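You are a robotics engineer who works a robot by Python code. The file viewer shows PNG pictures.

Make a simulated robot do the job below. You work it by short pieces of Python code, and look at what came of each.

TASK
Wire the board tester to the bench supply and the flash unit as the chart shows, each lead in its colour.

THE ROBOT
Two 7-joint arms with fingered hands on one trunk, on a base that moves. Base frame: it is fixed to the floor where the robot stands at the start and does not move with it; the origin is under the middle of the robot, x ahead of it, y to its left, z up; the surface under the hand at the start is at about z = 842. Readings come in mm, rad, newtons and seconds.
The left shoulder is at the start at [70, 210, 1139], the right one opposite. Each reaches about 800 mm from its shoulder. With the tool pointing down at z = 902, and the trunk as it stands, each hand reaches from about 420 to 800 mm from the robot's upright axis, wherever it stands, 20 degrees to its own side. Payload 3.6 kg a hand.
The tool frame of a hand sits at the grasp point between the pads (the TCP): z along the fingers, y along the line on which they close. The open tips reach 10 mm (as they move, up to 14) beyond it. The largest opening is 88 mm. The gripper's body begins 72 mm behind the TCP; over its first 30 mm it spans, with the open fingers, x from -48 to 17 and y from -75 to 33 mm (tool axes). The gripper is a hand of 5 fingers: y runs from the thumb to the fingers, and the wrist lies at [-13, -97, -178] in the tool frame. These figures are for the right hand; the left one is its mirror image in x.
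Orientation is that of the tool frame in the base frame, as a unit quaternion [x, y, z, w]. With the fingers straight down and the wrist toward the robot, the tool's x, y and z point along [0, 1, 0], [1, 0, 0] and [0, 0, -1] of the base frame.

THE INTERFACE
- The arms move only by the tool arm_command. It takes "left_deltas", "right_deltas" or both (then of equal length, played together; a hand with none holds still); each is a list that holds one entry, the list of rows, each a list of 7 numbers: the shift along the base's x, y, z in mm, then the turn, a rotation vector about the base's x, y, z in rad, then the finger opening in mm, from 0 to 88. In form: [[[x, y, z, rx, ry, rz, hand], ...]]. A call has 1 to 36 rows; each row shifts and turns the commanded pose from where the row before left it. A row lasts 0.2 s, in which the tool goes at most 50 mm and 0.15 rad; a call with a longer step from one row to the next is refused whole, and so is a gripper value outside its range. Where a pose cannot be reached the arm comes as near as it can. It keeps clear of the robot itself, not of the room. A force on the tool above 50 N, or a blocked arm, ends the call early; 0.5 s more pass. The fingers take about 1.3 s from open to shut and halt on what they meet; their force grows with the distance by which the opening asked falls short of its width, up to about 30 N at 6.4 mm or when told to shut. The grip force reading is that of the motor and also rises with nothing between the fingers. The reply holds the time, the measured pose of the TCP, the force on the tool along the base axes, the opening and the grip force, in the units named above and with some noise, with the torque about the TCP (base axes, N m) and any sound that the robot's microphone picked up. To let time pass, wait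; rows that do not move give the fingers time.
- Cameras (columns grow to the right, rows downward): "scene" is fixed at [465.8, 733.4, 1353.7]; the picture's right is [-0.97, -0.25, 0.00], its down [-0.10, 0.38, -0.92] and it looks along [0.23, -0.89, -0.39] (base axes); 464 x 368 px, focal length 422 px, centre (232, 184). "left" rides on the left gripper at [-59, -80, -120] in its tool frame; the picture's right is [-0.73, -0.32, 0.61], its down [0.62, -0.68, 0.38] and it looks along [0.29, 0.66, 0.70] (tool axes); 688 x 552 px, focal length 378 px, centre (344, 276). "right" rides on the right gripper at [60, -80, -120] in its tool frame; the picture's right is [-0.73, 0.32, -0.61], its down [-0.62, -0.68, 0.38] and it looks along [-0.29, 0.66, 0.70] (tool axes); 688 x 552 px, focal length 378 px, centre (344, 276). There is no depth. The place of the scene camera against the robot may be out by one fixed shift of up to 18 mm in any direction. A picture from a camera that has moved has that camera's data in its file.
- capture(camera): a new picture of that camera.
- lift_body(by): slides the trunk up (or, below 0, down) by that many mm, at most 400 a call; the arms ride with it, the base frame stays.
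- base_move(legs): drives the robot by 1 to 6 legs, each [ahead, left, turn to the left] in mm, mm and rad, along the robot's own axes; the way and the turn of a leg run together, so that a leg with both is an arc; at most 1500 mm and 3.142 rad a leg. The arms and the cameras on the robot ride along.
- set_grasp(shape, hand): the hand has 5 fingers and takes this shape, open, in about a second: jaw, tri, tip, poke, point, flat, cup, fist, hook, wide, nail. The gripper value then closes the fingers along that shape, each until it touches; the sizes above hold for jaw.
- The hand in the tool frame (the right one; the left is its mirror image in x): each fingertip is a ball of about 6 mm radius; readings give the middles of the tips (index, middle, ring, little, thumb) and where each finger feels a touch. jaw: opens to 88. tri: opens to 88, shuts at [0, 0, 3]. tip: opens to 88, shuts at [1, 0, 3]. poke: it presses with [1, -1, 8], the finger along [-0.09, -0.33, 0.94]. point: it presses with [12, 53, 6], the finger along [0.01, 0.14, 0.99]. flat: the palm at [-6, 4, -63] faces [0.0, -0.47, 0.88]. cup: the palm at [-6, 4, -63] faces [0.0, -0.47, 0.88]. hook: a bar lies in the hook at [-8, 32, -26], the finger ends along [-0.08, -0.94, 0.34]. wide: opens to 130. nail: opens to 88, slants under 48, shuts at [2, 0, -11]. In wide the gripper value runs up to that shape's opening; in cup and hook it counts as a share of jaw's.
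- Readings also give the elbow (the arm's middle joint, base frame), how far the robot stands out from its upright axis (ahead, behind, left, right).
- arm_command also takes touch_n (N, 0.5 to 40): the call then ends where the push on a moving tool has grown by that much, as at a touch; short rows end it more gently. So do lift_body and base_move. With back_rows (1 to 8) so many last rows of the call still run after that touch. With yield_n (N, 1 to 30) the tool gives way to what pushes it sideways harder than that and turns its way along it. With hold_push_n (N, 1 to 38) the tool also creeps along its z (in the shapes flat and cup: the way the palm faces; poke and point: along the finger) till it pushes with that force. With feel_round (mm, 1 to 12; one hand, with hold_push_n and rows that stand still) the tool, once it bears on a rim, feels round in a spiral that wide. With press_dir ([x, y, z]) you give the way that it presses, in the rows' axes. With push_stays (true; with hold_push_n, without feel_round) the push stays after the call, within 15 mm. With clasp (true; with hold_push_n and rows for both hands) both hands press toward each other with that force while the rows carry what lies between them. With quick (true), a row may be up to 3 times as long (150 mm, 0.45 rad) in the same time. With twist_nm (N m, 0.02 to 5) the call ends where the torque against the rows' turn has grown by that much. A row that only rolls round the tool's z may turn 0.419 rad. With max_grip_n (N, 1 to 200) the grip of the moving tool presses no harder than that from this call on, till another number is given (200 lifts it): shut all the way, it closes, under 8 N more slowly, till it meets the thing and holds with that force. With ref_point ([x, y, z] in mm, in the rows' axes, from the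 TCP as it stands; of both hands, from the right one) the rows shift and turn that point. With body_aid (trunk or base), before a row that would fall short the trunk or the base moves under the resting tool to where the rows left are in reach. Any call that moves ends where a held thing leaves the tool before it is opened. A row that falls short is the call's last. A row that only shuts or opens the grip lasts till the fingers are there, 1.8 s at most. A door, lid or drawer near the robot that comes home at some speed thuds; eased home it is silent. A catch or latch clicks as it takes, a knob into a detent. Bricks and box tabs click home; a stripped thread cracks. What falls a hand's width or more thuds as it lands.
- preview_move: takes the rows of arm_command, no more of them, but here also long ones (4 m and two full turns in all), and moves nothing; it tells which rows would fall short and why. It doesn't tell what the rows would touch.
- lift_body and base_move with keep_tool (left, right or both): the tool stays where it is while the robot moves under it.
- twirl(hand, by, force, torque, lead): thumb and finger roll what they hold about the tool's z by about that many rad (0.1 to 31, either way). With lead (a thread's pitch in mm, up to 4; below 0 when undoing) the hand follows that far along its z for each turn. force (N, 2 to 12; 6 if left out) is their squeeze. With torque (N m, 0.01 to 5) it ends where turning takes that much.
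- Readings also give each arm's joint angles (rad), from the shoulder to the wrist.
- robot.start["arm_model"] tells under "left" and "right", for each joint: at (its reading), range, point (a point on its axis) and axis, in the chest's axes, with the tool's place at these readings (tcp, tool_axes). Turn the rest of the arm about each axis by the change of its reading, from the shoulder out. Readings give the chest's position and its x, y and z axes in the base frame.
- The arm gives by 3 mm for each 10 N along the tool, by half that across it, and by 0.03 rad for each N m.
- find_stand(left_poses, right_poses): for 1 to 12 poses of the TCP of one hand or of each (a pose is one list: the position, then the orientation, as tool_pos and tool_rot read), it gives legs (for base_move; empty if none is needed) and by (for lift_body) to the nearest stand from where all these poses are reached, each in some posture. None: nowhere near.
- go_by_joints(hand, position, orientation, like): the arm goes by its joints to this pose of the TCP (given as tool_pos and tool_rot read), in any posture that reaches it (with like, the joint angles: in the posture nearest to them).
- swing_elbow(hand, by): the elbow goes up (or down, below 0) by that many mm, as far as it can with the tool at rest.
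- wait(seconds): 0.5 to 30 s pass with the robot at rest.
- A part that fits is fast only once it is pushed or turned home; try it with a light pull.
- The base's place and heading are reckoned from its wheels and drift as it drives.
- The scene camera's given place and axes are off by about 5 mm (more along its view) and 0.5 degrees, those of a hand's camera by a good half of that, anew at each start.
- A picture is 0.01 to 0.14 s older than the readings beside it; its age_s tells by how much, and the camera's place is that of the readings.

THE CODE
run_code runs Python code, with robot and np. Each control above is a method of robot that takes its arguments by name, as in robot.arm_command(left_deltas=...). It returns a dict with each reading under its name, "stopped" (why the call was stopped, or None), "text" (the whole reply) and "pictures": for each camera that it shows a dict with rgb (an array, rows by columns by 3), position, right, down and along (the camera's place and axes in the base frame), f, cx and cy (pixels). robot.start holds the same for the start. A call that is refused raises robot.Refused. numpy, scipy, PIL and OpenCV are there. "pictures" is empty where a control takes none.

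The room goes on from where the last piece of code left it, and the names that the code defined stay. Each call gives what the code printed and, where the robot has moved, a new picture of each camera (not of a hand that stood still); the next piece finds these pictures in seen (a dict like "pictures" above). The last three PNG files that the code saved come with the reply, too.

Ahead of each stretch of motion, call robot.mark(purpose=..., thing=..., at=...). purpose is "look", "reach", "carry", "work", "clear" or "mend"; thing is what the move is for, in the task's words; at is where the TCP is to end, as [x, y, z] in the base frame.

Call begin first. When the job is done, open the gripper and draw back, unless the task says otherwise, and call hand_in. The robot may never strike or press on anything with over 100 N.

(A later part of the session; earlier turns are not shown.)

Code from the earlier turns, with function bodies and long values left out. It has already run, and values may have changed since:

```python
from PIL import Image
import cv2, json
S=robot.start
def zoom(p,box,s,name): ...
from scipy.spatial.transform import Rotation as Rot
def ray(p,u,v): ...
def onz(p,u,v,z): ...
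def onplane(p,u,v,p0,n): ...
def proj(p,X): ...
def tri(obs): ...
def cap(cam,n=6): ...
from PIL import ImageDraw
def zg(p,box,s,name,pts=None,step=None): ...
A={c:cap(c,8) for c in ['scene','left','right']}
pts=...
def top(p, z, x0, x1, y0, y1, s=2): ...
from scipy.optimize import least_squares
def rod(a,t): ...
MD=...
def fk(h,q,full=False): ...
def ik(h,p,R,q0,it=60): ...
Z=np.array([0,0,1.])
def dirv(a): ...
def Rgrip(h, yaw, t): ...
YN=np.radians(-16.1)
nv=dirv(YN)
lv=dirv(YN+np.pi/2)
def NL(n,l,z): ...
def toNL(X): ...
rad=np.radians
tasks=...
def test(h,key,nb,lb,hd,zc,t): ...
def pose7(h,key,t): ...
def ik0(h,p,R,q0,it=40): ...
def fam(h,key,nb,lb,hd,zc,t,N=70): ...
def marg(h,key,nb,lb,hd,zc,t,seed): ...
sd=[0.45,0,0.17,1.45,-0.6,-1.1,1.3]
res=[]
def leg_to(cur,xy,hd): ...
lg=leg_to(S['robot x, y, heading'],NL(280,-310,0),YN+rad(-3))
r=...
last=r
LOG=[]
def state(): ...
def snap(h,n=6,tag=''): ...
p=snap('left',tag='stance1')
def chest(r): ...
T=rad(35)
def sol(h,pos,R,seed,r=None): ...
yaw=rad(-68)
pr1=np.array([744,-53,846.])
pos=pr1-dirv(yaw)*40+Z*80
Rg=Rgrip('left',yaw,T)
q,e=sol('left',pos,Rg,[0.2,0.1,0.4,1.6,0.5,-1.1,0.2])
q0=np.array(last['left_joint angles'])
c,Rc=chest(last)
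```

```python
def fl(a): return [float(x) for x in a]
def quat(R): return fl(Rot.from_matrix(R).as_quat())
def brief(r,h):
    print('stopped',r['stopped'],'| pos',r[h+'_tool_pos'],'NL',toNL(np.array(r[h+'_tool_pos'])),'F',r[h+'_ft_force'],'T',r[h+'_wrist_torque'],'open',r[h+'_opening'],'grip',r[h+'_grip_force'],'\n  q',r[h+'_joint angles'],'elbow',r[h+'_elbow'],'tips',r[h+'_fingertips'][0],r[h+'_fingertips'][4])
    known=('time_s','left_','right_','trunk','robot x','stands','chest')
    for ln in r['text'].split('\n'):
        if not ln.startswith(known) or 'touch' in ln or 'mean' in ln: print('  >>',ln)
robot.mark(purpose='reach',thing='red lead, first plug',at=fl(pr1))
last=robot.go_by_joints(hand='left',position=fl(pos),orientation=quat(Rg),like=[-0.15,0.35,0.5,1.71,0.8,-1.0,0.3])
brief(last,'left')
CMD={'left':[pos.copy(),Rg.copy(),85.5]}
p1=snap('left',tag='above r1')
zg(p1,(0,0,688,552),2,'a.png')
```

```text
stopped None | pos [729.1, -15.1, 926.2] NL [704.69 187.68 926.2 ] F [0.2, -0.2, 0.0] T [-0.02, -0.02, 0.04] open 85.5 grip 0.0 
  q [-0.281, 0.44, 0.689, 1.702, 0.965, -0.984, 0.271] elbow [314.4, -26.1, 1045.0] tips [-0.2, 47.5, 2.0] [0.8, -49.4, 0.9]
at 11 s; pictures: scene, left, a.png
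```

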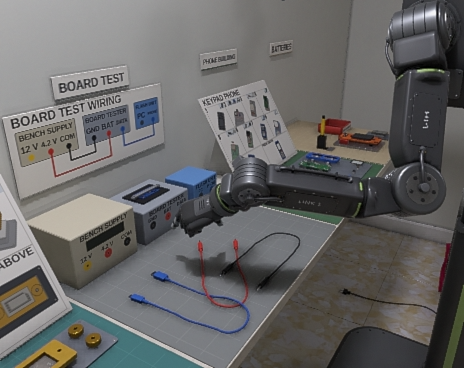

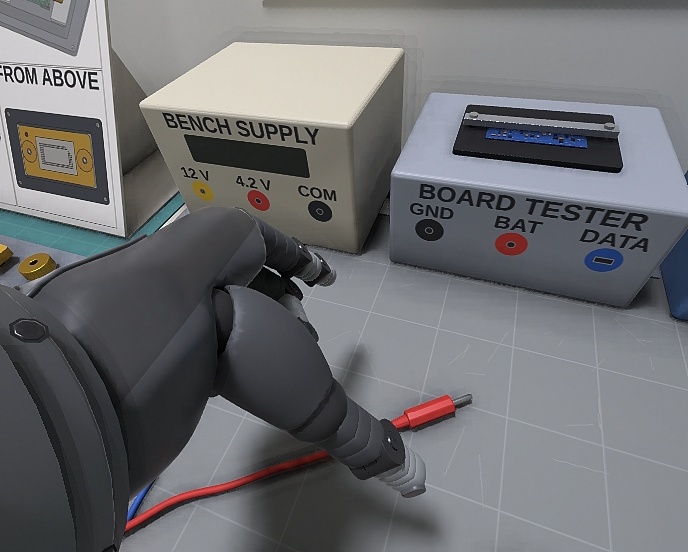

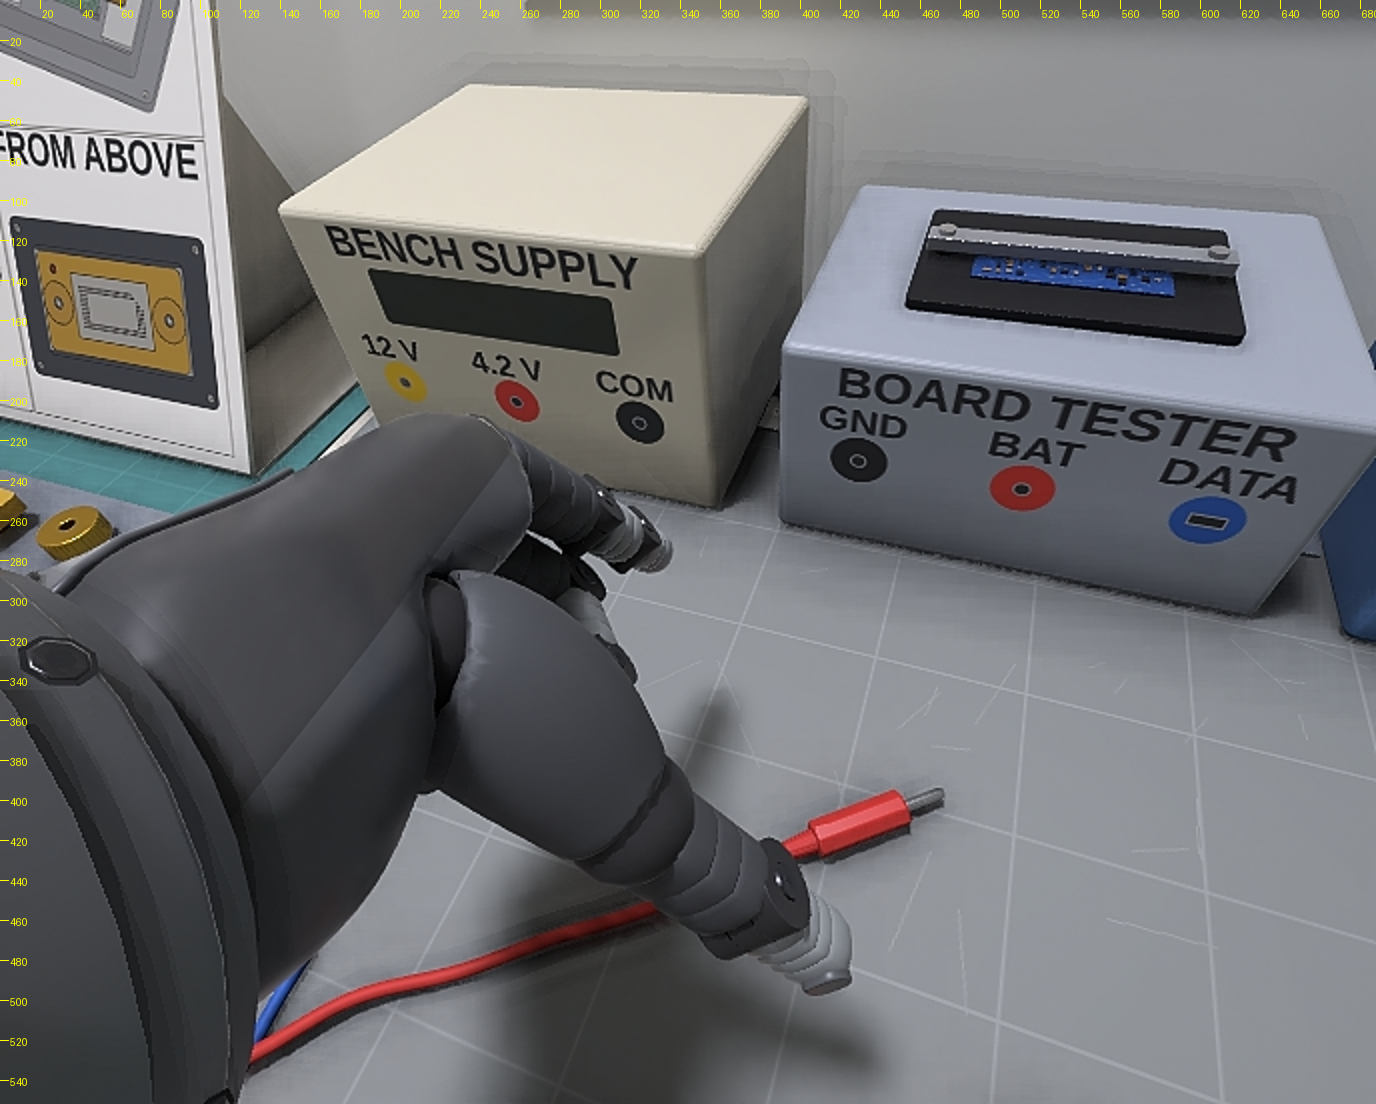

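```python
def topNL(p,z,n0,n1,l0,l1,s=3,st=20,f=NL):
    ns=n1-(np.arange(int((n1-n0)*s))+.5)/s; ls=l1-(np.arange(int((l1-l0)*s))+.5)/s
    N_,L_=np.meshgrid(ns,ls,indexing='ij')
    X=N_[...,None]*nv+L_[...,None]*lv+Z*z if f is NL else np.stack([N_,L_,np.full_like(N_,z)],-1)
    uv=proj(p,X)-0.5
    uv[((X-p['position'])@p['along'])<=0]=-10
    im=cv2.remap(p['rgb'],uv[...,0].astype(np.float32),uv[...,1].astype(np.float32),cv2.INTER_CUBIC)
    im=Image.fromarray(im); d=ImageDraw.Draw(im)
    for x in range(int(np.ceil(n0/st)*st),int(n1),st):
        d.line([(0,(n1-x)*s),(10,(n1-x)*s)],fill=(255,255,0)); d.text((12,(n1-x)*s-5),str(x),fill=(255,255,0))
    for y in range(int(np.ceil(l0/st)*st),int(l1),st):
        d.line([((l1-y)*s,0),((l1-y)*s,10)],fill=(255,255,0)); d.text(((l1-y)*s-8,12),str(y),fill=(255,255,0))
    return im
topNL(p1,840,560,880,0,400).save('a.png');topNL(A['left'],840,480,880,60,460).save('b.png');topNL(A['right'],840,480,880,-120,400,s=2).save('c.png')
```

```text
at 11 s; pictures: a.png, b.png, c.png
```

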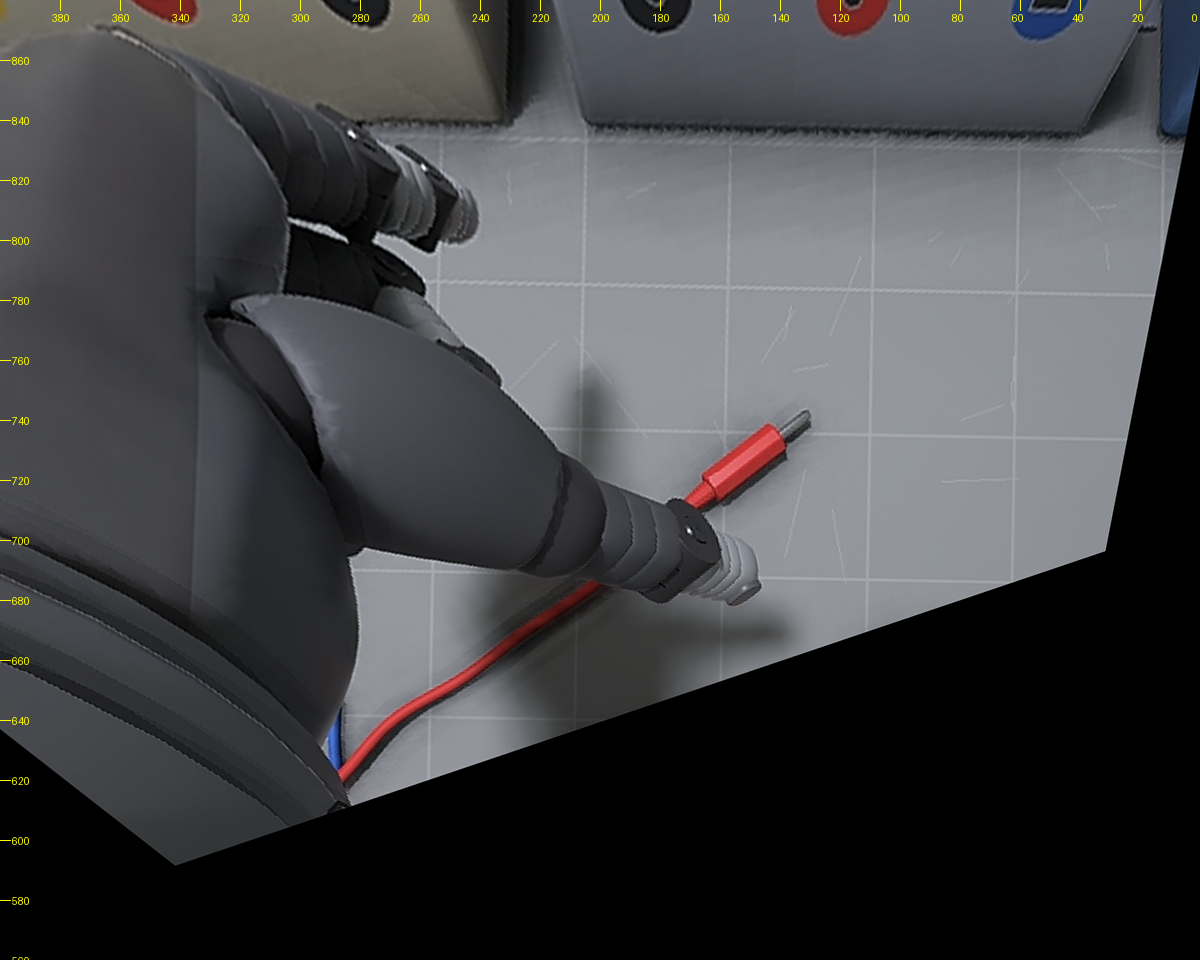

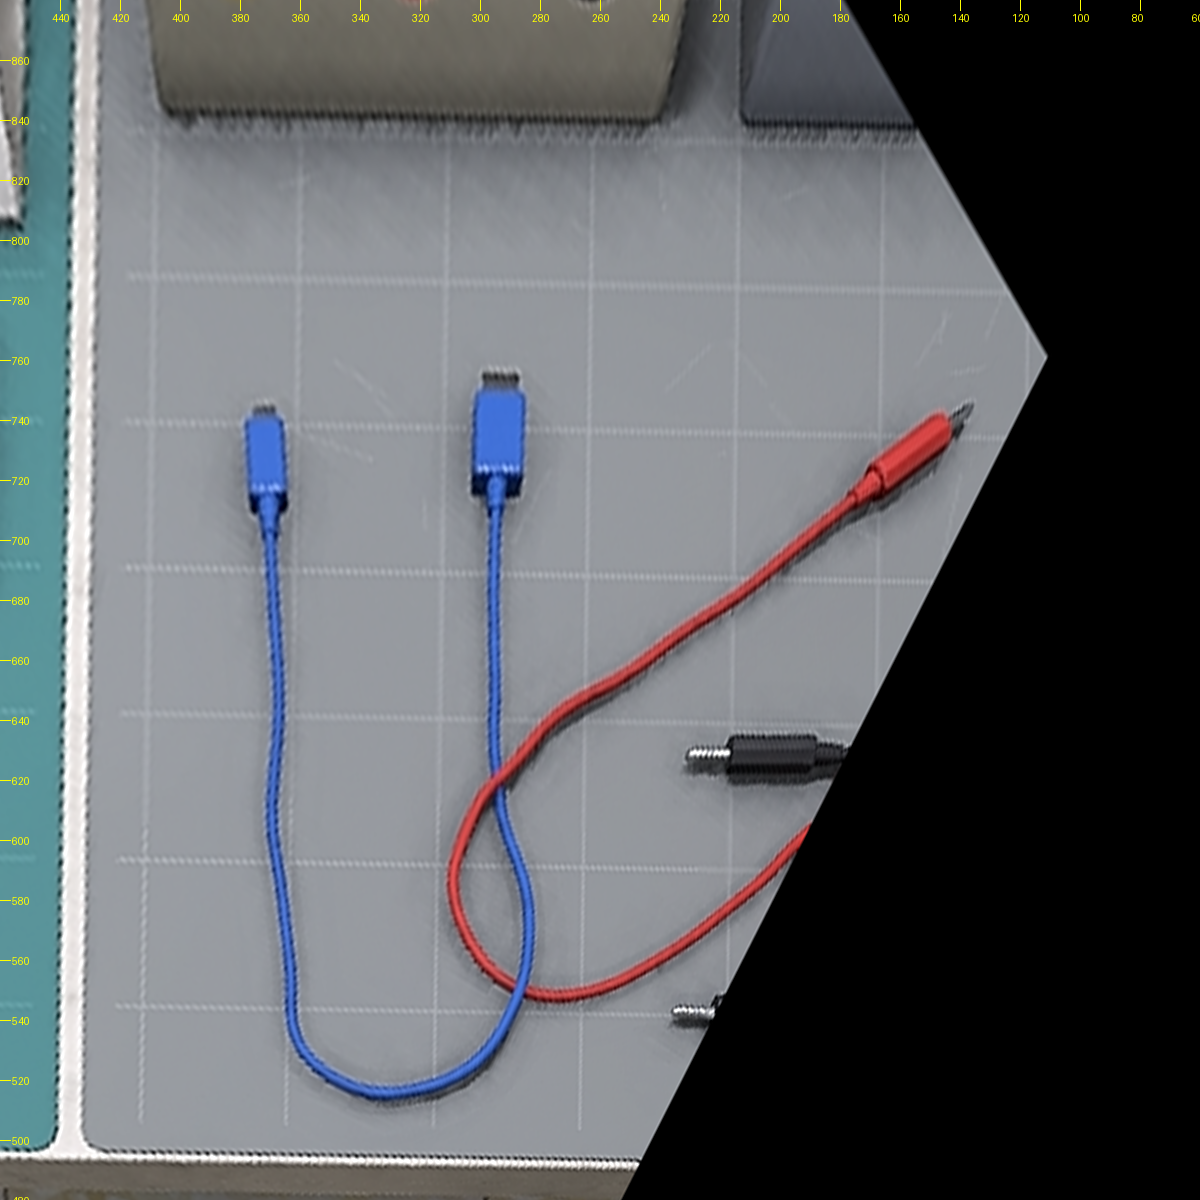

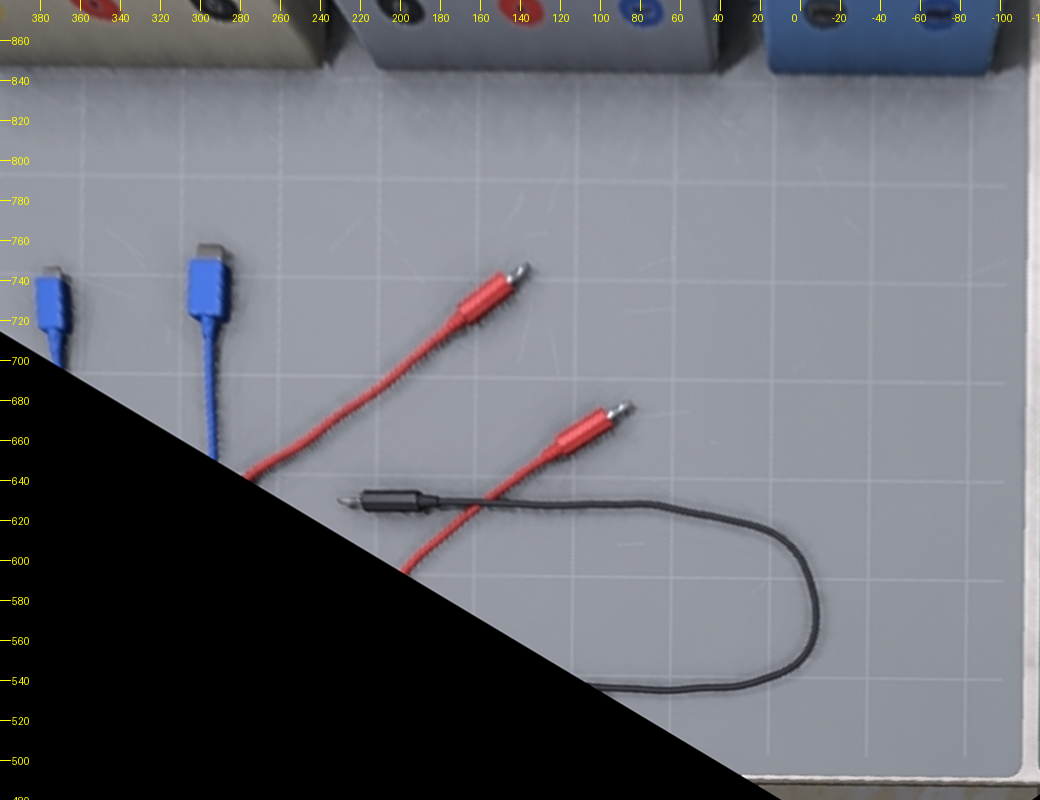

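```python
from scipy.ndimage import map_coordinates, gaussian_filter1d
# bench frame G: origin at grid crossing, x into bench, y left, z up from mat. grid = GS mm
GS=50.0
def cam_of(p): return np.array(p['position'],float),Rot.from_matrix(np.stack([p['right'],p['down'],p['along']],1)).as_matrix()
def mkp(p,c,R):
    q=dict(p);q['position']=c;q['right'],q['down'],q['along']=R[:,0],R[:,1],R[:,2];return q
def samp(p,X):
    uv=proj(p,X)-.5
    ok=(uv[...,0]>1)&(uv[...,1]>1)&(uv[...,0]<p['rgb'].shape[1]-2)&(uv[...,1]<p['rgb'].shape[0]-2)&(((X-p['position'])@p['along'])>20)
    im=p['rgb'].astype(np.float32)
    sh=uv.shape[:-1]; u2=uv.reshape(-1,sh[-1],2).astype(np.float32)
    out=cv2.remap(im,u2[...,0],u2[...,1],cv2.INTER_CUBIC).reshape(sh+(3,))
    return out,ok
def gridobs(g,w=6):
    obs=[];off=np.arange(-w-3,w+3.01,.2);al=np.arange(-9,9.1,.75)
    for ax in (0,1):
        for i in (range(-4,2) if ax==0 else range(-5,6)):
            for m in (np.arange(-250+12.5,260,25) if ax==0 else np.arange(-225+12.5,80,25)):
                X=np.zeros((len(off),len(al),3));X[...,ax]=i*GS+off[:,None];X[...,1-ax]=m+al[None,:]
                c0=X[len(off)//2,len(al)//2]
                if (c0-g['position'])@g['along']<30: continue
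                uv=proj(g,c0)
                if not(0<uv[0]<g['rgb'].shape[1] and 0<uv[1]<g['rgb'].shape[0]): continue
                v,ok=samp(g,X)
                if not ok.all(): continue
                y=v.mean(-1)
                if (v.max(-1)-v.min(-1)).max()>32 or y.min()<0.72*np.median(y) or np.median(y)<70 or y.max()>1.35*np.median(y): continue
                pr=y.mean(1); d=gaussian_filter1d(pr,2.5)-gaussian_filter1d(pr,10,mode='nearest')
                k=15+np.argmax(d[15:-15])
                if d[k]<1.3 or k in(15,len(d)-16): continue
                # must be there in both halves
                hs=[gaussian_filter1d(y[:,s].mean(1),2.5)-gaussian_filter1d(y[:,s].mean(1),10,mode='nearest') for s in (slice(0,12),slice(13,None))]
                if min(h[k] for h in hs)<0.5*d[k]: continue
                dk=.5*(d[k-1]-d[k+1])/(d[k-1]-2*d[k]+d[k+1])
                Xm=np.zeros(3);Xm[ax]=i*GS+off[k]+dk*.2;Xm[1-ax]=m
                obs.append((ax,i,m,*proj(g,Xm)))
    return np.array(obs).reshape(-1,5)
SOCK={'12V':[112,222,42],'4.2V':[112,166,42],'COM':[112,110,42],'GND':[112,22,42],'BAT':[112,-34,42],'DATA':[112,-90,42],'PC':[112,-175,42],'PHONE':[112,-228,42]}
SOCK={k:np.array(v,float) for k,v in SOCK.items()}
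def discobs(g,k,c=None,r0=7,r1=13.5):
    c=np.array(SOCK[k] if c is None else c,float)
    if g['position'][0]>c[0]-15: return None
    th=np.arange(72)*np.pi/36; rr=np.arange(r0-1,r1+1,.1)
    for it in range(3):
        X=c+np.stack([0*np.outer(th,rr),np.outer(np.cos(th),rr),np.outer(np.sin(th),rr)],-1)
        v,ok=samp(g,X)
        if ok.all(1).mean()<.7: return None
        gr=np.linalg.norm(gaussian_filter1d(v,3,axis=1,order=1),axis=-1)[:,10:-10]
        kk=gr.argmax(1)+10; st=gr.max(1)
        P=X[np.arange(72),kk][:,1:]; use=ok.all(1)&(st>.4*np.median(st))
        f=least_squares(lambda a:(np.linalg.norm(P[use]-a[:2],axis=1)-a[2]),[*c[1:],10],loss='cauchy',f_scale=.25)
        c[1:]=f.x[:2]
    inl=(np.abs(f.fun)<.5).sum()
    return dict(uv=proj(g,c),c=c,r=f.x[2],inl=int(inl))
def gridres(g,ob,gs=None):
    gs=gs or GS
    if len(ob)==0: return np.zeros(0)
    ax=ob[:,0].astype(int);X=np.zeros((len(ob),3));ii=np.arange(len(ob))
    X[ii,ax]=ob[:,1]*gs;X[ii,1-ax]=ob[:,2];X2=X.copy();X2[ii,1-ax]+=5
    a=proj(g,X);b=proj(g,X2);t=(b-a);t/=np.linalg.norm(t,axis=1)[:,None];e=ob[:,3:]-a
    return t[:,0]*e[:,1]-t[:,1]*e[:,0]
def toG(p,BG):  # BG=(origin in base, yaw)
    c,R=cam_of(p);Rb=rod(Z,BG[1]);return mkp(p,Rb.T@(c-BG[0]),Rb.T@R)
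def pert(g,x):
    c,R=cam_of(g);return mkp(g,c+x[:3],Rot.from_rotvec(x[3:6]).as_matrix()@R)
def fitgrid(g,w=6):
    g0=g;x=np.zeros(6)
    for ww in (w,4,2.5):
        ob=gridobs(g,ww)
        f=least_squares(lambda x:np.r_[gridres(pert(g0,x),ob)/.2,x[:3]/10,x[3:]/.01],x,loss='soft_l1',x_scale=[1,1,1,.003,.003,.003]);x=f.x;g=pert(g0,x)
    res=gridres(g,ob); return g,ob,x,np.median(np.abs(res))
views={'L0':(A['left'],(NL(737,165,830),YN-rad(1))),'R0':(A['right'],(NL(740,161,837),YN-rad(.6))),'p1':(p1,(NL(737,160,832),YN-rad(1)))}
V={}
for k,(p,BG) in views.items():
    g,ob,x,md=fitgrid(toG(p,BG),9);print(k,len(ob),x,md,g['position']);V[k]=dict(p=p,g=g,ob=ob)
    for s in SOCK:
        d=discobs(g,s)
        if d: print('   ',s,d)
zg(p1,(0,0,688,552),2,'a.png',pts=V['p1']['ob'][:,3:])
```

```text
L0 83 [-9.87  6.66  0.23 -0.   -0.   -0.  ] 0.07914935329831285 [-422.36  173.29  408.93]
    12V {'uv': array([430.15,  87.7 ]), 'c': array([112.  , 223.  ,  42.09]), 'r': np.float64(9.121395810274887), 'inl': 14}
    4.2V {'uv': array([465.04,  63.28]), 'c': array([112.  , 167.09,  42.07]), 'r': np.float64(9.09265893795285), 'inl': 16}
    COM {'uv': array([503.52,  37.09]), 'c': array([112.  , 111.34,  41.08]), 'r': np.float64(9.050907324901123), 'inl': 15}
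R0 152 [-1.68 -2.83  5.12 -0.    0.    0.  ] 0.04432283029575104 [-266.61 -186.79  501.92]
    12V {'uv': array([119.21,  48.58]), 'c': array([112.  , 225.5 ,  41.77]), 'r': np.float64(9.69608929446364), 'inl': 19}
    4.2V {'uv': array([145.36,  83.45]), 'c': array([112.  , 165.95,  40.42]), 'r': np.float64(9.578973569803027), 'inl': 9}
    COM {'uv': array([169.15, 110.56]), 'c': array([112.  , 113.48,  45.75]), 'r': np.float64(8.838408873727536), 'inl': 23}
    GND {'uv': array([207.87, 161.79]), 'c': array([112.  ,  22.08,  44.35]), 'r': np.float64(10.345076010460229), 'inl': 19}
    BAT {'uv': array([230.31, 192.39]), 'c': array([112.  , -33.12,  42.23]), 'r': np.float64(9.831340791443223), 'inl': 17}
    DATA {'uv': array([252.25, 221.1 ]), 'c': array([112.  , -87.04,  41.85]), 'r': np.float64(10.224590212322653), 'inl': 17}
    PC {'uv': array([287.72, 266.61]), 'c': array([ 112.  , -175.15,   42.6 ]), 'r': np.float64(10.42243009138395), 'inl': 17}
    PHONE {'uv': array([308.46, 293.65]), 'c': array([ 112.  , -228.29,   42.4 ]), 'r': np.float64(10.050017450646598), 'inl': 15}
p1 31 [-2.7   2.17 -0.07 -0.    0.    0.  ] 0.04311448494469009 [-109.22   -6.17  227.43]
    12V {'uv': array([199.73, 183.49]), 'c': array([112.  , 227.85,  42.25]), 'r': np.float64(10.632881151038275), 'inl': 15}
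    4.2V {'uv': array([259.47, 194.06]), 'c': array([112.  , 166.81,  41.64]), 'r': np.float64(10.029714038697067), 'inl': 13}
    COM {'uv': array([321.35, 202.27]), 'c': array([112.  , 109.33,  43.85]), 'r': np.float64(12.210763796826134), 'inl': 17}
    GND {'uv': array([427.88, 221.82]), 'c': array([112.  ,  23.64,  42.11]), 'r': np.float64(9.872769309626323), 'inl': 10}
    BAT {'uv': array([509.88, 236.44]), 'c': array([112.  , -33.85,  41.31]), 'r': np.float64(9.736891241302294), 'inl': 15}
    DATA {'uv': array([601.21, 251.29]), 'c': array([112.  , -90.28,  41.73]), 'r': np.float64(9.69554180414975), 'inl': 16}
at 11 s; pictures: a.png
```

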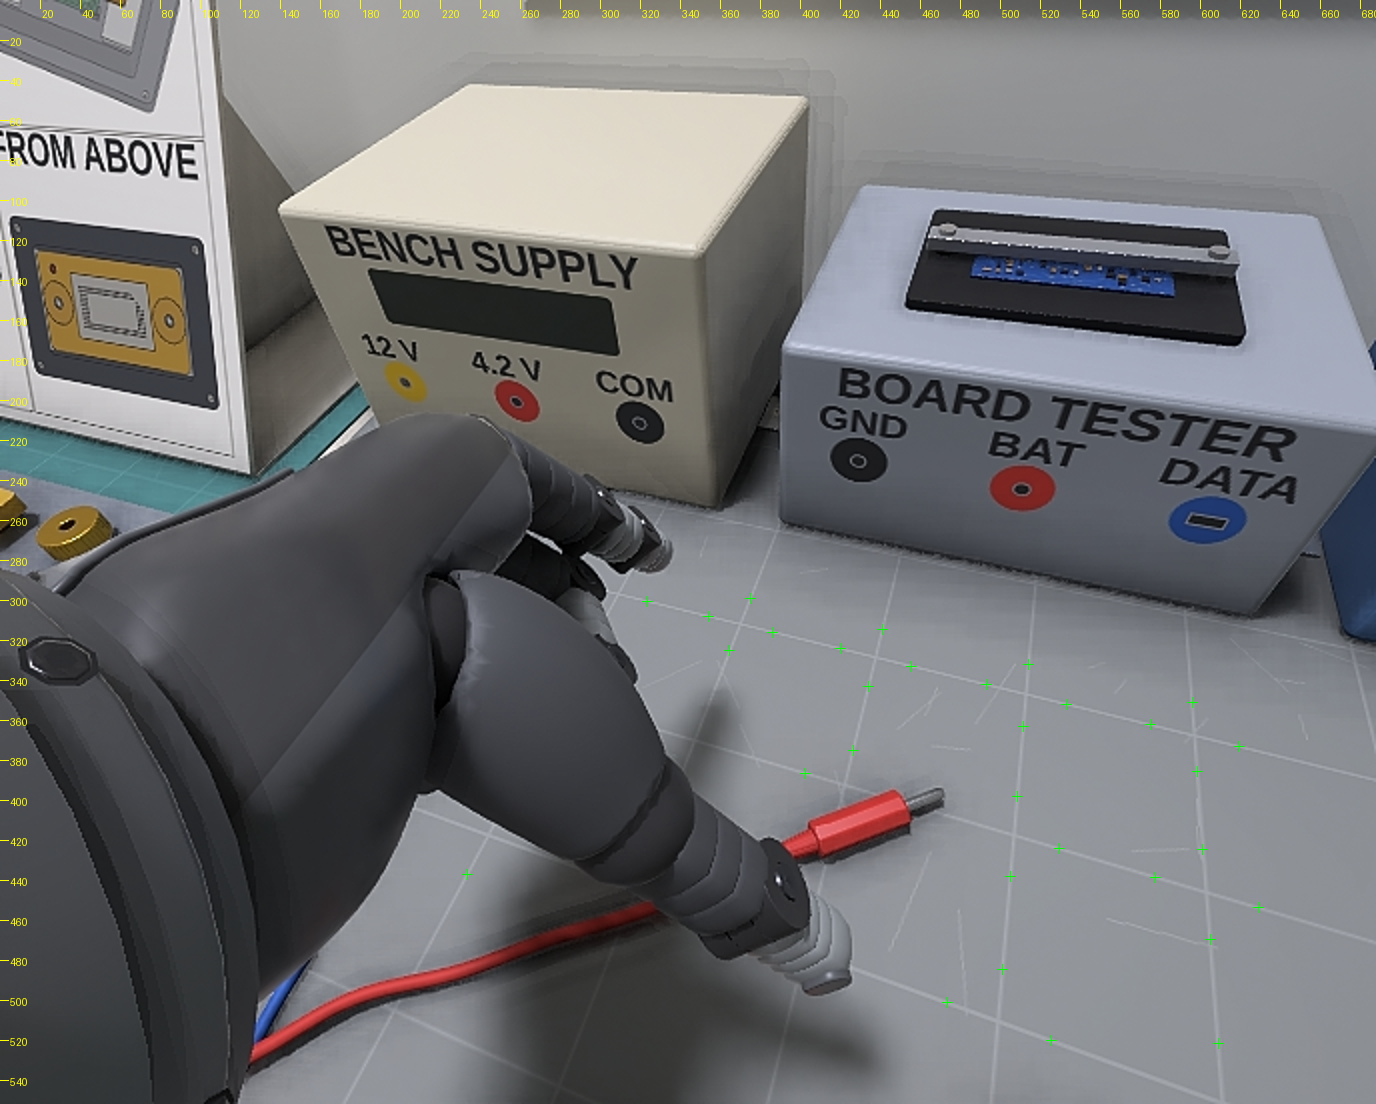

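```python
man={'12V':(405/2,382/2),'4.2V':(517/2,401/2),'COM':(640/2,423/2),'GND':(858/2,461/2),'BAT':(1022/2,489/2),'DATA':(1207/2,521/2)}
gs_,ob,x,md=fitgrid(toG(A['scene'],(NL(744,161,838),YN-rad(.8))),9);print(len(ob),x,md,gs_['position']);V['S']=dict(p=A['scene'],g=gs_,ob=ob)
for k in SOCK:
    o=[]
    if 'left' in pts[k]: o.append((V['L0']['g'],*pts[k]['left']))
    o.append((V['R0']['g'],*pts[k]['right']))
    if k in man:o.append((V['p1']['g'],*man[k]))
    X,e=tri(o+[(gs_,*pts[k]['scene'])]);print(k,X,e, tri(o) if len(o)>1 else '')
    SOCK[k]=X
print('r1 tip',tri([(V['L0']['g'],*pts['red1tip']['left']),(V['R0']['g'],*pts['red1tip']['right']),(V['p1']['g'],943/2,795/2)]))
for k in V:
    for s in SOCK:
        d=discobs(V[k]['g'],s)
        if d: print(k,s,d['c'],round(d['r'],2),d['inl'])
```

```text
98 [-5.54 16.36  3.25 -0.   -0.   -0.01] 0.039556641690454156 [-514.74  682.13  518.95]
12V [102.55 218.57  42.33] [0.1, 0.2, 0.2, 0.0] (array([102.66, 218.65,  42.25]), [0.1, 0.2, 0.2])
4.2V [102.86 162.63  42.53] [0.2, 0.1, 0.2, 0.1] (array([102.97, 162.71,  42.4 ]), [0.2, 0.1, 0.2])
COM [102.69 107.05  42.43] [0.4, 0.2, 0.3, 0.2] (array([102.53, 106.96,  42.65]), [0.3, 0.2, 0.4])
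GND [102.68  20.92  42.48] [0.1, 0.3, 0.4] (array([102.65,  20.93,  42.24]), [0.1, 0.1])
BAT [102.65 -35.06  42.48] [0.1, 0.1, 0.1] (array([102.92, -35.02,  42.17]), [0.0, 0.0])
DATA [102.72 -90.72  42.53] [0.1, 0.1, 0.2] (array([102.67, -90.74,  42.41]), [0.0, 0.0])
PC [ 102.51 -175.75   42.6 ] [0.2, 0.2] 
PHONE [ 102.68 -228.18   42.25] [0.0, 0.0] 
r1 tip (array([  3.48, -28.07,   6.93]), [0.3, 0.6, 0.8])
L0 12V [102.55 218.67  42.71] 10.15 55
L0 4.2V [102.86 162.8   42.38] 10.29 66
L0 COM [102.69 107.05  42.55] 10.29 67
R0 12V [102.55 218.34  42.65] 10.04 35
R0 4.2V [102.86 162.53  42.39] 10.01 59
R0 COM [102.69 106.9   42.6 ] 10.02 66
R0 GND [102.68  20.57  42.45] 10.05 65
R0 BAT [102.65 -35.43  42.69] 9.76 56
R0 DATA [102.72 -90.94  42.52] 10.04 65
R0 PC [ 102.51 -175.97   42.64] 10.1 66
R0 PHONE [ 102.68 -228.62   42.48] 10.11 58
p1 12V [102.55 217.84  42.35] 10.15 61
p1 4.2V [102.86 162.5   42.08] 10.24 67
p1 COM [102.69 106.82  42.26] 10.31 70
p1 GND [102.68  20.71  42.37] 10.28 72
p1 BAT [102.65 -34.99  42.48] 10.23 68
p1 DATA [102.72 -90.7   42.47] 10.31 68
S 12V [102.55 218.77  42.24] 10.04 34
S 4.2V [102.86 162.62  42.22] 10.01 56
S COM [102.69 106.99  42.14] 9.92 57
S GND [102.68  20.66  42.53] 9.93 55
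S BAT [102.65 -34.97  42.58] 9.95 40
S DATA [102.72 -90.87  42.24] 10.08 43
S PC [ 102.51 -176.66   42.18] 9.75 38
S PHONE [ 102.68 -229.18   42.24] 9.82 29
at 11 s; pictures: none, as the robot has not moved
```

```python
for k in SOCK: SOCK[k][0]=102.7; SOCK[k][2]=42.45
for k,y in {'12V':218.4,'4.2V':162.6,'COM':106.9,'GND':20.75,'BAT':-35.0,'DATA':-90.8,'PC':-175.9,'PHONE':-228.5}.items(): SOCK[k][1]=y
def fitview(g,w=6,discs=True):
    g0=g;x=np.zeros(6);ds={}
    for it,ww in enumerate((w,4,2.5)):
        ob=gridobs(g,ww)
        if discs and it>0 or len(ob)<8:
            ds={s:discobs(g,s) for s in SOCK}; ds={s:d for s,d in ds.items() if d and d['inl']>=45 and 9.6<d['r']<10.7}
        def F(x):
            gg=pert(g0,x)
            return np.r_[gridres(gg,ob)/.12,np.ravel([(proj(gg,SOCK[s])-d['uv'])/.25 for s,d in ds.items()]),x[:3]/10,x[3:]/.01]
        f=least_squares(F,x,loss='soft_l1',x_scale=[1,1,1,.003,.003,.003]);x=f.x;g=pert(g0,x)
    cov=np.linalg.inv(f.jac.T@f.jac)
    res=gridres(g,ob); 
    return dict(g=g,ob=ob,ds=ds,x=x,md=np.median(np.abs(res)) if len(res) else 0,cov=cov)
BG1=(NL(737,160,832)+rod(Z,YN)@np.array([2.7,-2.2,0]),YN-rad(1))
v=fitview(toG(LOG[0],BG1),9);print(len(v['ob']),list(v['ds']),v['x'],v['md'],np.sqrt(np.diag(v['cov'])))
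v['p']=LOG[0];V['st1']=v
for k in ['L0','R0','p1','S']:
    v=fitview(V[k]['g'],3);v['p']=V[k]['p'];V[k]=v;print(k,len(v['ob']),list(v['ds']),v['x'],v['md'],np.sqrt(np.diag(v['cov']))*[1,1,1,1e3,1e3,1e3])
for k,(h,st) in {'L0':('left',0),'R0':('right',0),'st1':('left',1),'p1':('left',1)}.items(): V[k]['h']=h;V[k]['st']=st
CAL=dict(s=1.0)
def calib(verbose=True,sp=.5,sr=.002):
    ks=[k for k in V if 'st' in V[k]]; ns=max(V[k]['st'] for k in ks)+1
    def unpack(x): return x[0],{'left':x[1:7],'right':x[7:13]},x[13],x[14:16],x[16:].reshape(ns,3)
    def F(x):
        s,M,z0,tl,B=unpack(x);out=[]
        for k in ks:
            v=V[k];c,R=cam_of(v['p']);m=M[v['h']];c=c+R@m[:3];R=R@Rot.from_rotvec(m[3:]).as_matrix()
            b=B[v['st']];Rb=Rot.from_rotvec([*tl,0]).as_matrix()@rod(Z,b[2]);cg,Rg_=cam_of(v['g'])
            e=np.r_[Rb.T@(c-np.r_[b[:2],z0])-cg*s,Rot.from_matrix(Rb.T@R@Rg_.T).as_rotvec()]
            C=v['cov']+np.diag([sp**2]*3+[sr**2]*3)
            v['e']=e; out.append(np.linalg.solve(np.linalg.cholesky(C),e))
        for m in M.values(): out.append(np.r_[m[:3]/2.5,m[3:]/.004])
        out.append([(s-1)/.03,*(tl/.001)])
        for i in range(1,ns): out.append((B[i]-B[i-1])/[15,15,.02])
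        return np.concatenate(out)
    x0=np.r_[1,np.zeros(12),834,0,0,np.tile([*BG1[0][:2],BG1[1]],ns)]
    f=least_squares(F,x0,x_scale='jac');F(f.x)
    s,M,z0,tl,B=unpack(f.x);sd=np.sqrt(np.diag(np.linalg.inv(f.jac.T@f.jac)))
    CAL.update(s=s,M=M,z0=z0,tl=tl,B=B)
    if verbose:
        print('scale %.4f+-%.4f z0 %.1f+-%.1f'%(s,sd[0],z0,sd[13]),'B',B*[1,1,57.3])
        for h,i in(('left',1),('right',7)): print(h,M[h]*[1,1,1,1e3,1e3,1e3],sd[i:i+6]*[1,1,1,1e3,1e3,1e3])
        for k in ks[-verbose*6:]: print('  ',k,V[k]['e']*[1,1,1,1e3,1e3,1e3])
calib()
```

```text
55 [] [ 5.08 -7.62  4.46 -0.    0.01 -0.  ] 0.046898992948883285 [3.01 1.01 0.5  0.   0.01 0.  ]
L0 83 ['12V', '4.2V', 'COM'] [ 0.   -0.03  0.01  0.    0.   -0.  ] 0.08008091860065669 [0.22 0.33 0.34 0.6  0.62 0.32]
R0 152 ['4.2V', 'COM', 'GND', 'BAT', 'DATA', 'PC', 'PHONE'] [ 0.01  0.01  0.01 -0.    0.    0.  ] 0.04226496353585456 [0.33 0.21 0.24 0.37 0.68 0.17]
p1 31 ['12V', '4.2V', 'COM', 'GND', 'BAT', 'DATA'] [-0.27 -0.34 -0.08  0.   -0.    0.  ] 0.044591104946646365 [0.23 0.23 0.16 0.76 1.01 0.46]
S 97 ['4.2V', 'COM', 'GND'] [ 0.07  0.09 -0.01 -0.    0.   -0.  ] 0.039949750707106324 [0.53 0.51 0.67 0.65 0.64 0.53]
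scale 0.9844+-0.0026 z0 839.2+-1.7 B [[756.97 -51.37 -16.92]
 [753.38 -52.6  -17.08]]
left [-0.37 -2.28 -2.31  1.56  2.01 -2.25] [1.42 1.02 1.83 1.57 1.87 2.14]
right [ 0.61 -1.62  2.43 -3.93 -1.12  1.06] [1.58 1.39 1.66 2.3  2.09 2.38]
   L0 [ 0.13 -0.01 -0.06  1.46  0.74  0.11]
   R0 [-0.19 -0.03 -0.02  0.2  -0.96  0.68]
   p1 [ 0.02 -0.16 -0.14 -0.44 -1.21 -0.84]
   st1 [-3.97  1.36  0.15 -1.82 -6.87  0.77]
at 11 s; pictures: none, as the robot has not moved
```

```python
k_=0.9857
GS*=k_
for s in SOCK: SOCK[s]=SOCK[s]*k_
for k,v in V.items():
    g=v['g'];c,R=cam_of(g);w=fitview(mkp(g,c*k_,R),2.5);v.update(w)
calib()
g=V['p1']['g']
zg(p1,(385,375,485,445),12,'a.png')
topNL(g,5,-40,20,-45,25,s=14,st=10,f=None).save('b.png')
topNL(V['R0']['g'],5,-40,20,-45,25,s=14,st=10,f=None).save('c.png')
```

```text
scale 0.9987+-0.0026 z0 839.2+-1.6 B [[757.02 -51.41 -16.94]
 [753.45 -52.51 -17.1 ]]
left [-0.51 -2.39 -2.27  1.6   2.2  -2.  ] [1.41 1.01 1.83 1.56 1.86 2.13]
right [ 0.63 -1.71  2.37 -4.06 -1.    1.16] [1.57 1.38 1.66 2.3  2.09 2.38]
   L0 [ 0.14  0.   -0.03  1.43  0.9   0.07]
   R0 [-0.19 -0.03 -0.03  0.21 -0.95  0.73]
   p1 [ 0.06 -0.16 -0.16 -0.36 -1.14 -0.8 ]
   st1 [-4.79  1.48  0.1  -2.16 -8.48  0.84]
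at 11 s; pictures: a.png, b.png, c.png
```

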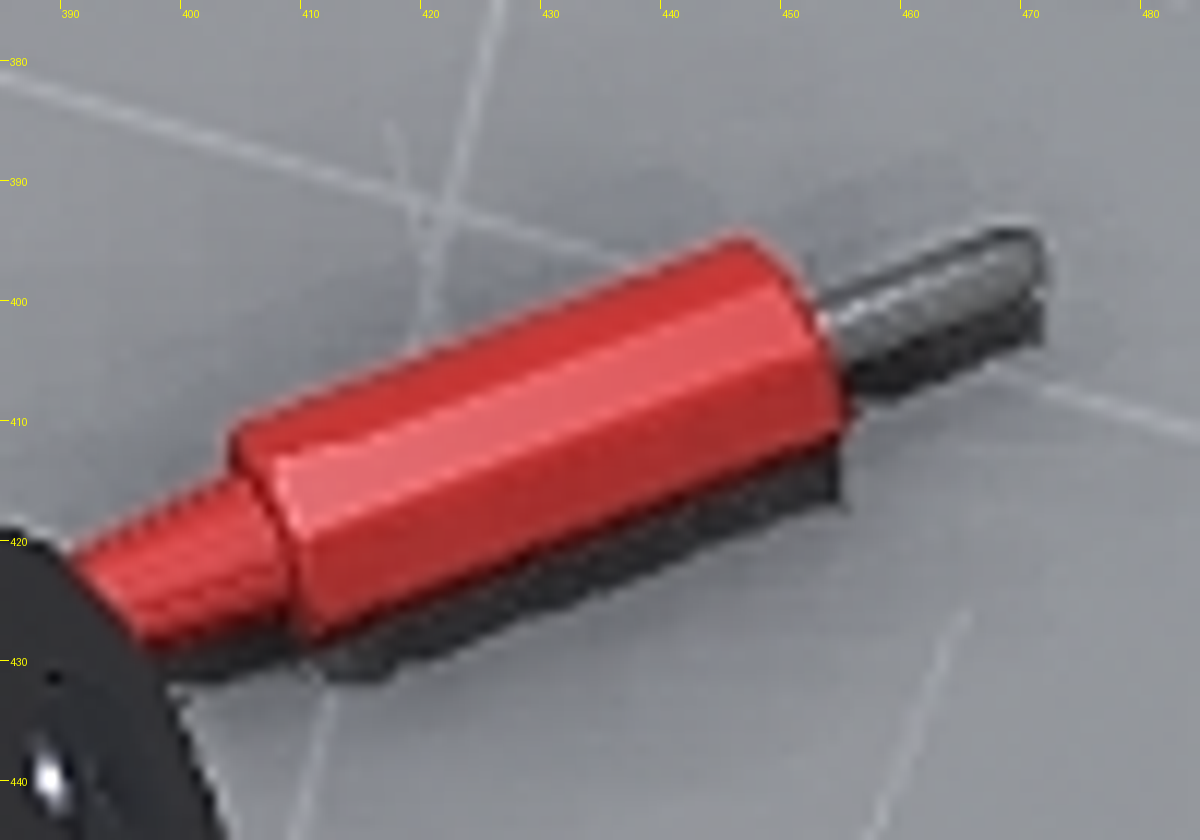

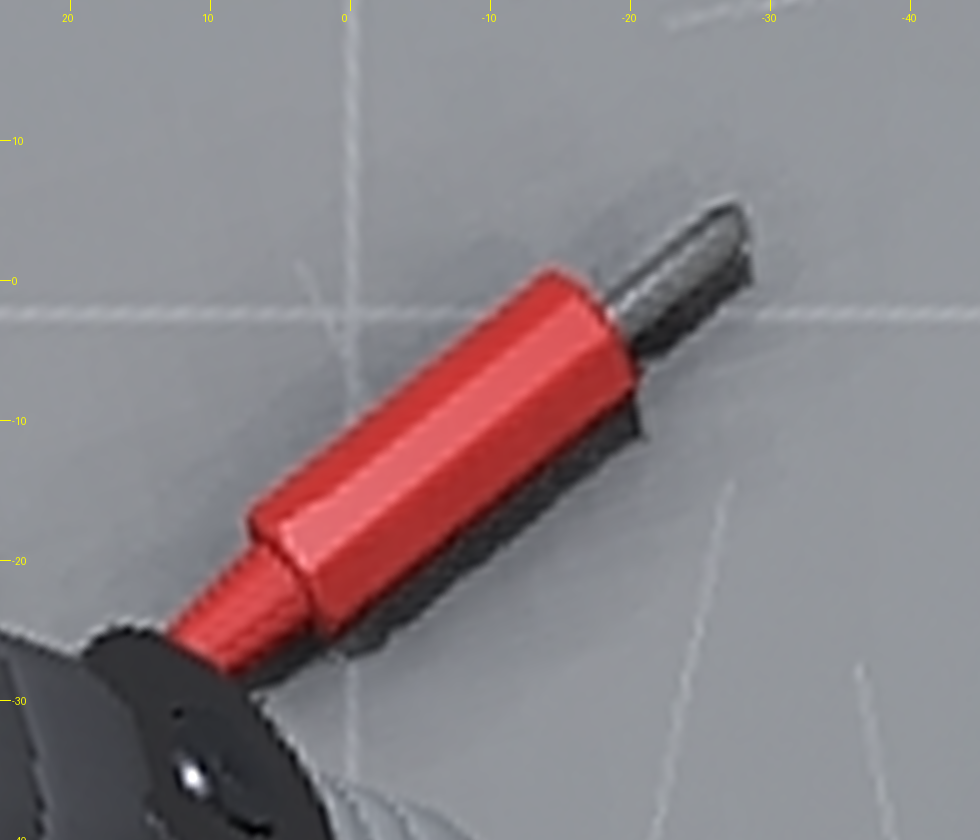

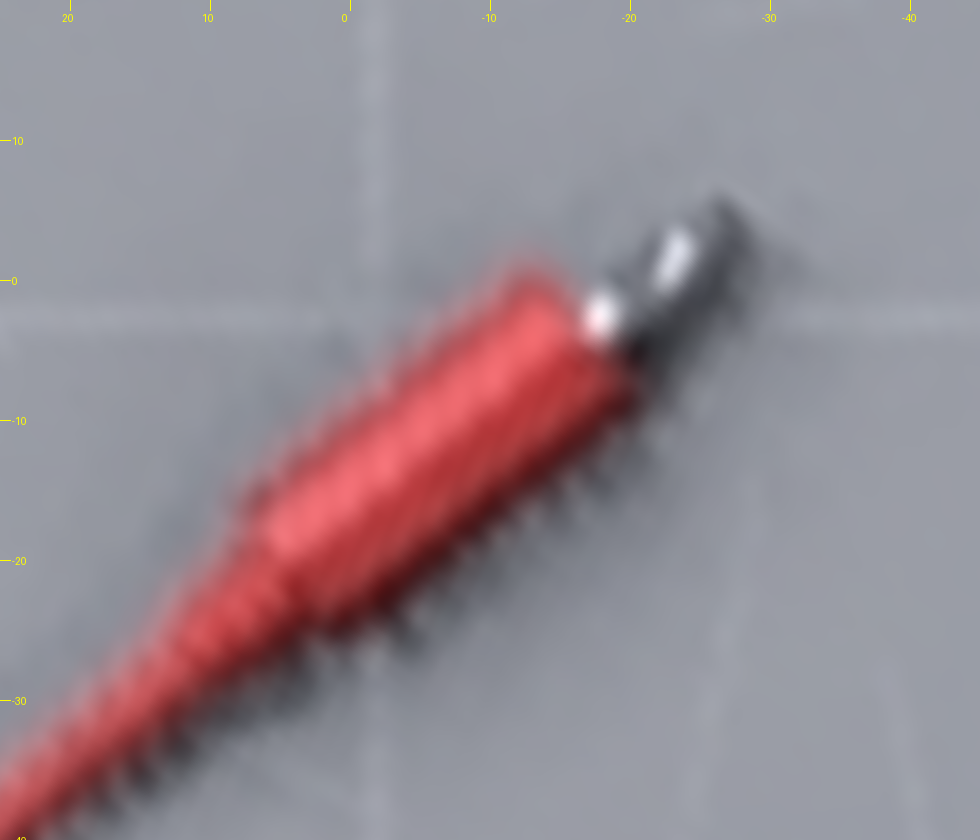

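```python
def nominal(h):
    cs=[];Rs=[]
    ps=[p for p in LOG if p['h']==h]+[dict(A[h],tp=np.array(S[h+'_tool_pos']),tR=Rot.from_quat(S[h+'_tool_rot']).as_matrix())]
    for p in ps:
        c,R=cam_of(p);cs.append(p['tR'].T@(c-p['tp']));Rs.append(p['tR'].T@R)
    return np.mean(cs,0),Rot.from_matrix(np.array(Rs)).mean().as_matrix(),np.array(cs)
print(nominal('left'))
def mount(h):
    c,R,_=nominal(h);m=CAL['M'][h];return c+R@m[:3],R@Rot.from_rotvec(m[3:]).as_matrix()
ST=1
def BGnow():
    b=CAL['B'][min(ST,len(CAL['B'])-1)];return np.r_[b[:2],CAL['z0']],Rot.from_rotvec([*CAL['tl'],0]).as_matrix()@rod(Z,b[2])
def G2B(X): o,R=BGnow();return o+R@np.array(X,float)
def predG(p):
    c,R=cam_of(p);m=CAL['M'][p['h']];c=c+R@m[:3];R=R@Rot.from_rotvec(m[3:]).as_matrix()
    o,Rb=BGnow();return mkp(p,Rb.T@(c-o),Rb.T@R)
def fitview(g,w=4,sp=1.0,sr=.003):
    g0=g;x=np.zeros(6);ds={}
    for it,ww in enumerate((w,3,2.5)):
        ob=gridobs(g,ww)
        ds={s:discobs(g,s) for s in SOCK}; ds={s:d for s,d in ds.items() if d and d['inl']>=45 and 9.6<d['r']<10.6}
        def F(x,sp=sp,sr=sr):
            gg=pert(g0,x)
            return np.r_[gridres(gg,ob)/.15,np.ravel([(proj(gg,SOCK[s])-d['uv'])/.3 for s,d in ds.items()]),x[:3]/sp,x[3:]/sr]
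        f=least_squares(F,x,loss='soft_l1',x_scale=[1,1,1,.003,.003,.003]);x=f.x;g=pert(g0,x)
    f2=least_squares(lambda y:F(y,20,.05),x,loss='soft_l1',x_scale=[1,1,1,.003,.003,.003])
    res=gridres(g,ob)
    return dict(g=pert(g0,f2.x),gp=g,ob=ob,ds=ds,x=x,md=np.median(np.abs(res)) if len(res) else 0,cov=np.linalg.inv(f2.jac.T@f2.jac),covp=np.linalg.inv(f.jac.T@f.jac))
def toolG(g,h):
    c,R=cam_of(g);mc,mR=mount(h);Rt=R@mR.T;return c-Rt@mc,Rt
def look(h,tag,w=4,sp=1.0,sr=.003):
    p=snap(h,6,tag);v=fitview(predG(p),w,sp,sr);v.update(p=p,h=h,st=ST);V[tag]=v
    v['t'],v['R']=toolG(v['gp'],h)
    print(tag,'grid',len(v['ob']),'discs',list(v['ds']),'corr',v['x']*[1,1,1,1e3,1e3,1e3],'md %.2f'%v['md'],'sd',np.sqrt(np.diag(v['covp']))[:3],'\n  tool in G',v['t'])
    return v
def meas(h): return np.array(last[h+'_tool_pos']),Rot.from_quat(last[h+'_tool_rot']).as_matrix()
OPEN={'left':85.5,'right':88.}
def rows_path(p0,R0,way,o0,vmax=30,wmax=.11,ease=True):
    # way: list of (pos,R,open); one flowing path through them
    from scipy.interpolate import PchipInterpolator
    Ps=[p0]+[np.array(w[0],float) for w in way];Rs=[R0]+[w[1] for w in way];Os=[o0]+[w[2] for w in way]
    rv=[Rot.from_matrix(R@R0.T).as_rotvec() for R in Rs]
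    d=[max(np.linalg.norm(Ps[i+1]-Ps[i])/vmax,np.linalg.norm(rv[i+1]-rv[i])/wmax,abs(Os[i+1]-Os[i])/14,1e-3) for i in range(len(way))]
    s=np.r_[0,np.cumsum(d)];Y=np.c_[Ps,rv,Os]
    f=PchipInterpolator(s,Y) if len(way)>1 else (lambda u:Y[0]+np.outer(u/s[-1],Y[1]-Y[0]))
    n=int(np.ceil(s[-1]))+(1 if ease and s[-1]>1.5 else 0)
    while True:
        w=np.ones(n)
        if ease and n>=3: w[0]=w[-1]=.5
        y=f(np.r_[0,np.cumsum(w)]/w.sum()*s[-1]);rows=[]
        for a,b in zip(y[:-1],y[1:]):
            dr=(Rot.from_rotvec(b[3:6])*Rot.from_rotvec(a[3:6]).inv()).as_rotvec()
            rows.append(fl(np.r_[b[:3]-a[:3],dr,np.clip(b[6],0,88)]))
        a=np.array(rows)
        if np.linalg.norm(a[:,:3],axis=1).max()<48 and np.linalg.norm(a[:,3:6],axis=1).max()<.147: return rows
        n+=1
def send(h,rows,show=True,**kw):
    global last
    last=robot.arm_command(**{h+'_deltas':[rows]},**kw);OPEN[h]=rows[-1][6]
    if show: brief(last,h)
    return last
def rowsG(h,cur,way,**kw):
    # cur=(t,R) of the tool in G; way in G; rows are turned into base axes
    Rb=BGnow()[1]
    return rows_path(Rb@cur[0],Rb@cur[1],[(Rb@np.array(w[0],float),Rb@w[1],w[2]) for w in way],OPEN[h],**kw)
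def prev(h,rows):
    r=robot.preview_move(**{h+'_deltas':[rows]});print('preview:',r['text'][:600]);return r
def curG(h):
    p,R=meas(h);o,Rb=BGnow();return Rb.T@(p-o),Rb.T@R
V['p1']['t'],V['p1']['R']=toolG(V['p1']['g'],'left');print(V['p1']['t'],curG('left')[0])
yaw=rad(-50.2);front=np.array([-2.9,-17.7,5]);pin=front-dirv(yaw)*13;pin[2]=6
Rg=Rgrip('left',yaw,T);tg=pin-Rg@np.array([0,0,3.])
rows=rowsG('left',(V['p1']['t'],V['p1']['R']),[(tg+Z*22-dirv(yaw)*6,Rg,28)])
prev('left',rows);print(np.array(rows))
```

```text
(array([ -59.37,  -79.2 , -120.85]), array([[-0.73,  0.62,  0.29],
       [-0.32, -0.68,  0.66],
       [ 0.61,  0.38,  0.7 ]]), array([[ -59.15,  -79.14, -121.51],
       [ -60.62,  -79.98, -119.96],
       [ -58.34,  -78.49, -121.07]]))
[-34.1   26.91  87.37] [-34.22  28.58  86.99]
preview: every row is in reach
left fingertips at the last pose, as now bent (base frame): [[782.0, -31.0, 868.0], [724.0, -24.0, 897.0], [715.0, -10.0, 895.0], [710.0, -1.0, 893.0], [692.0, -68.0, 868.0]]
[[  0.87  -3.27  -5.69   0.    -0.     0.    79.75]
 [  1.75  -6.54 -11.38   0.    -0.     0.    68.25]
 [  1.75  -6.54 -11.38   0.    -0.     0.    56.75]
 [  1.75  -6.54 -11.38   0.    -0.     0.    45.25]
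 [  1.75  -6.54 -11.38   0.    -0.     0.    33.75]
 [  0.87  -3.27  -5.69   0.    -0.     0.    28.  ]]
at 11 s; pictures: scene
```

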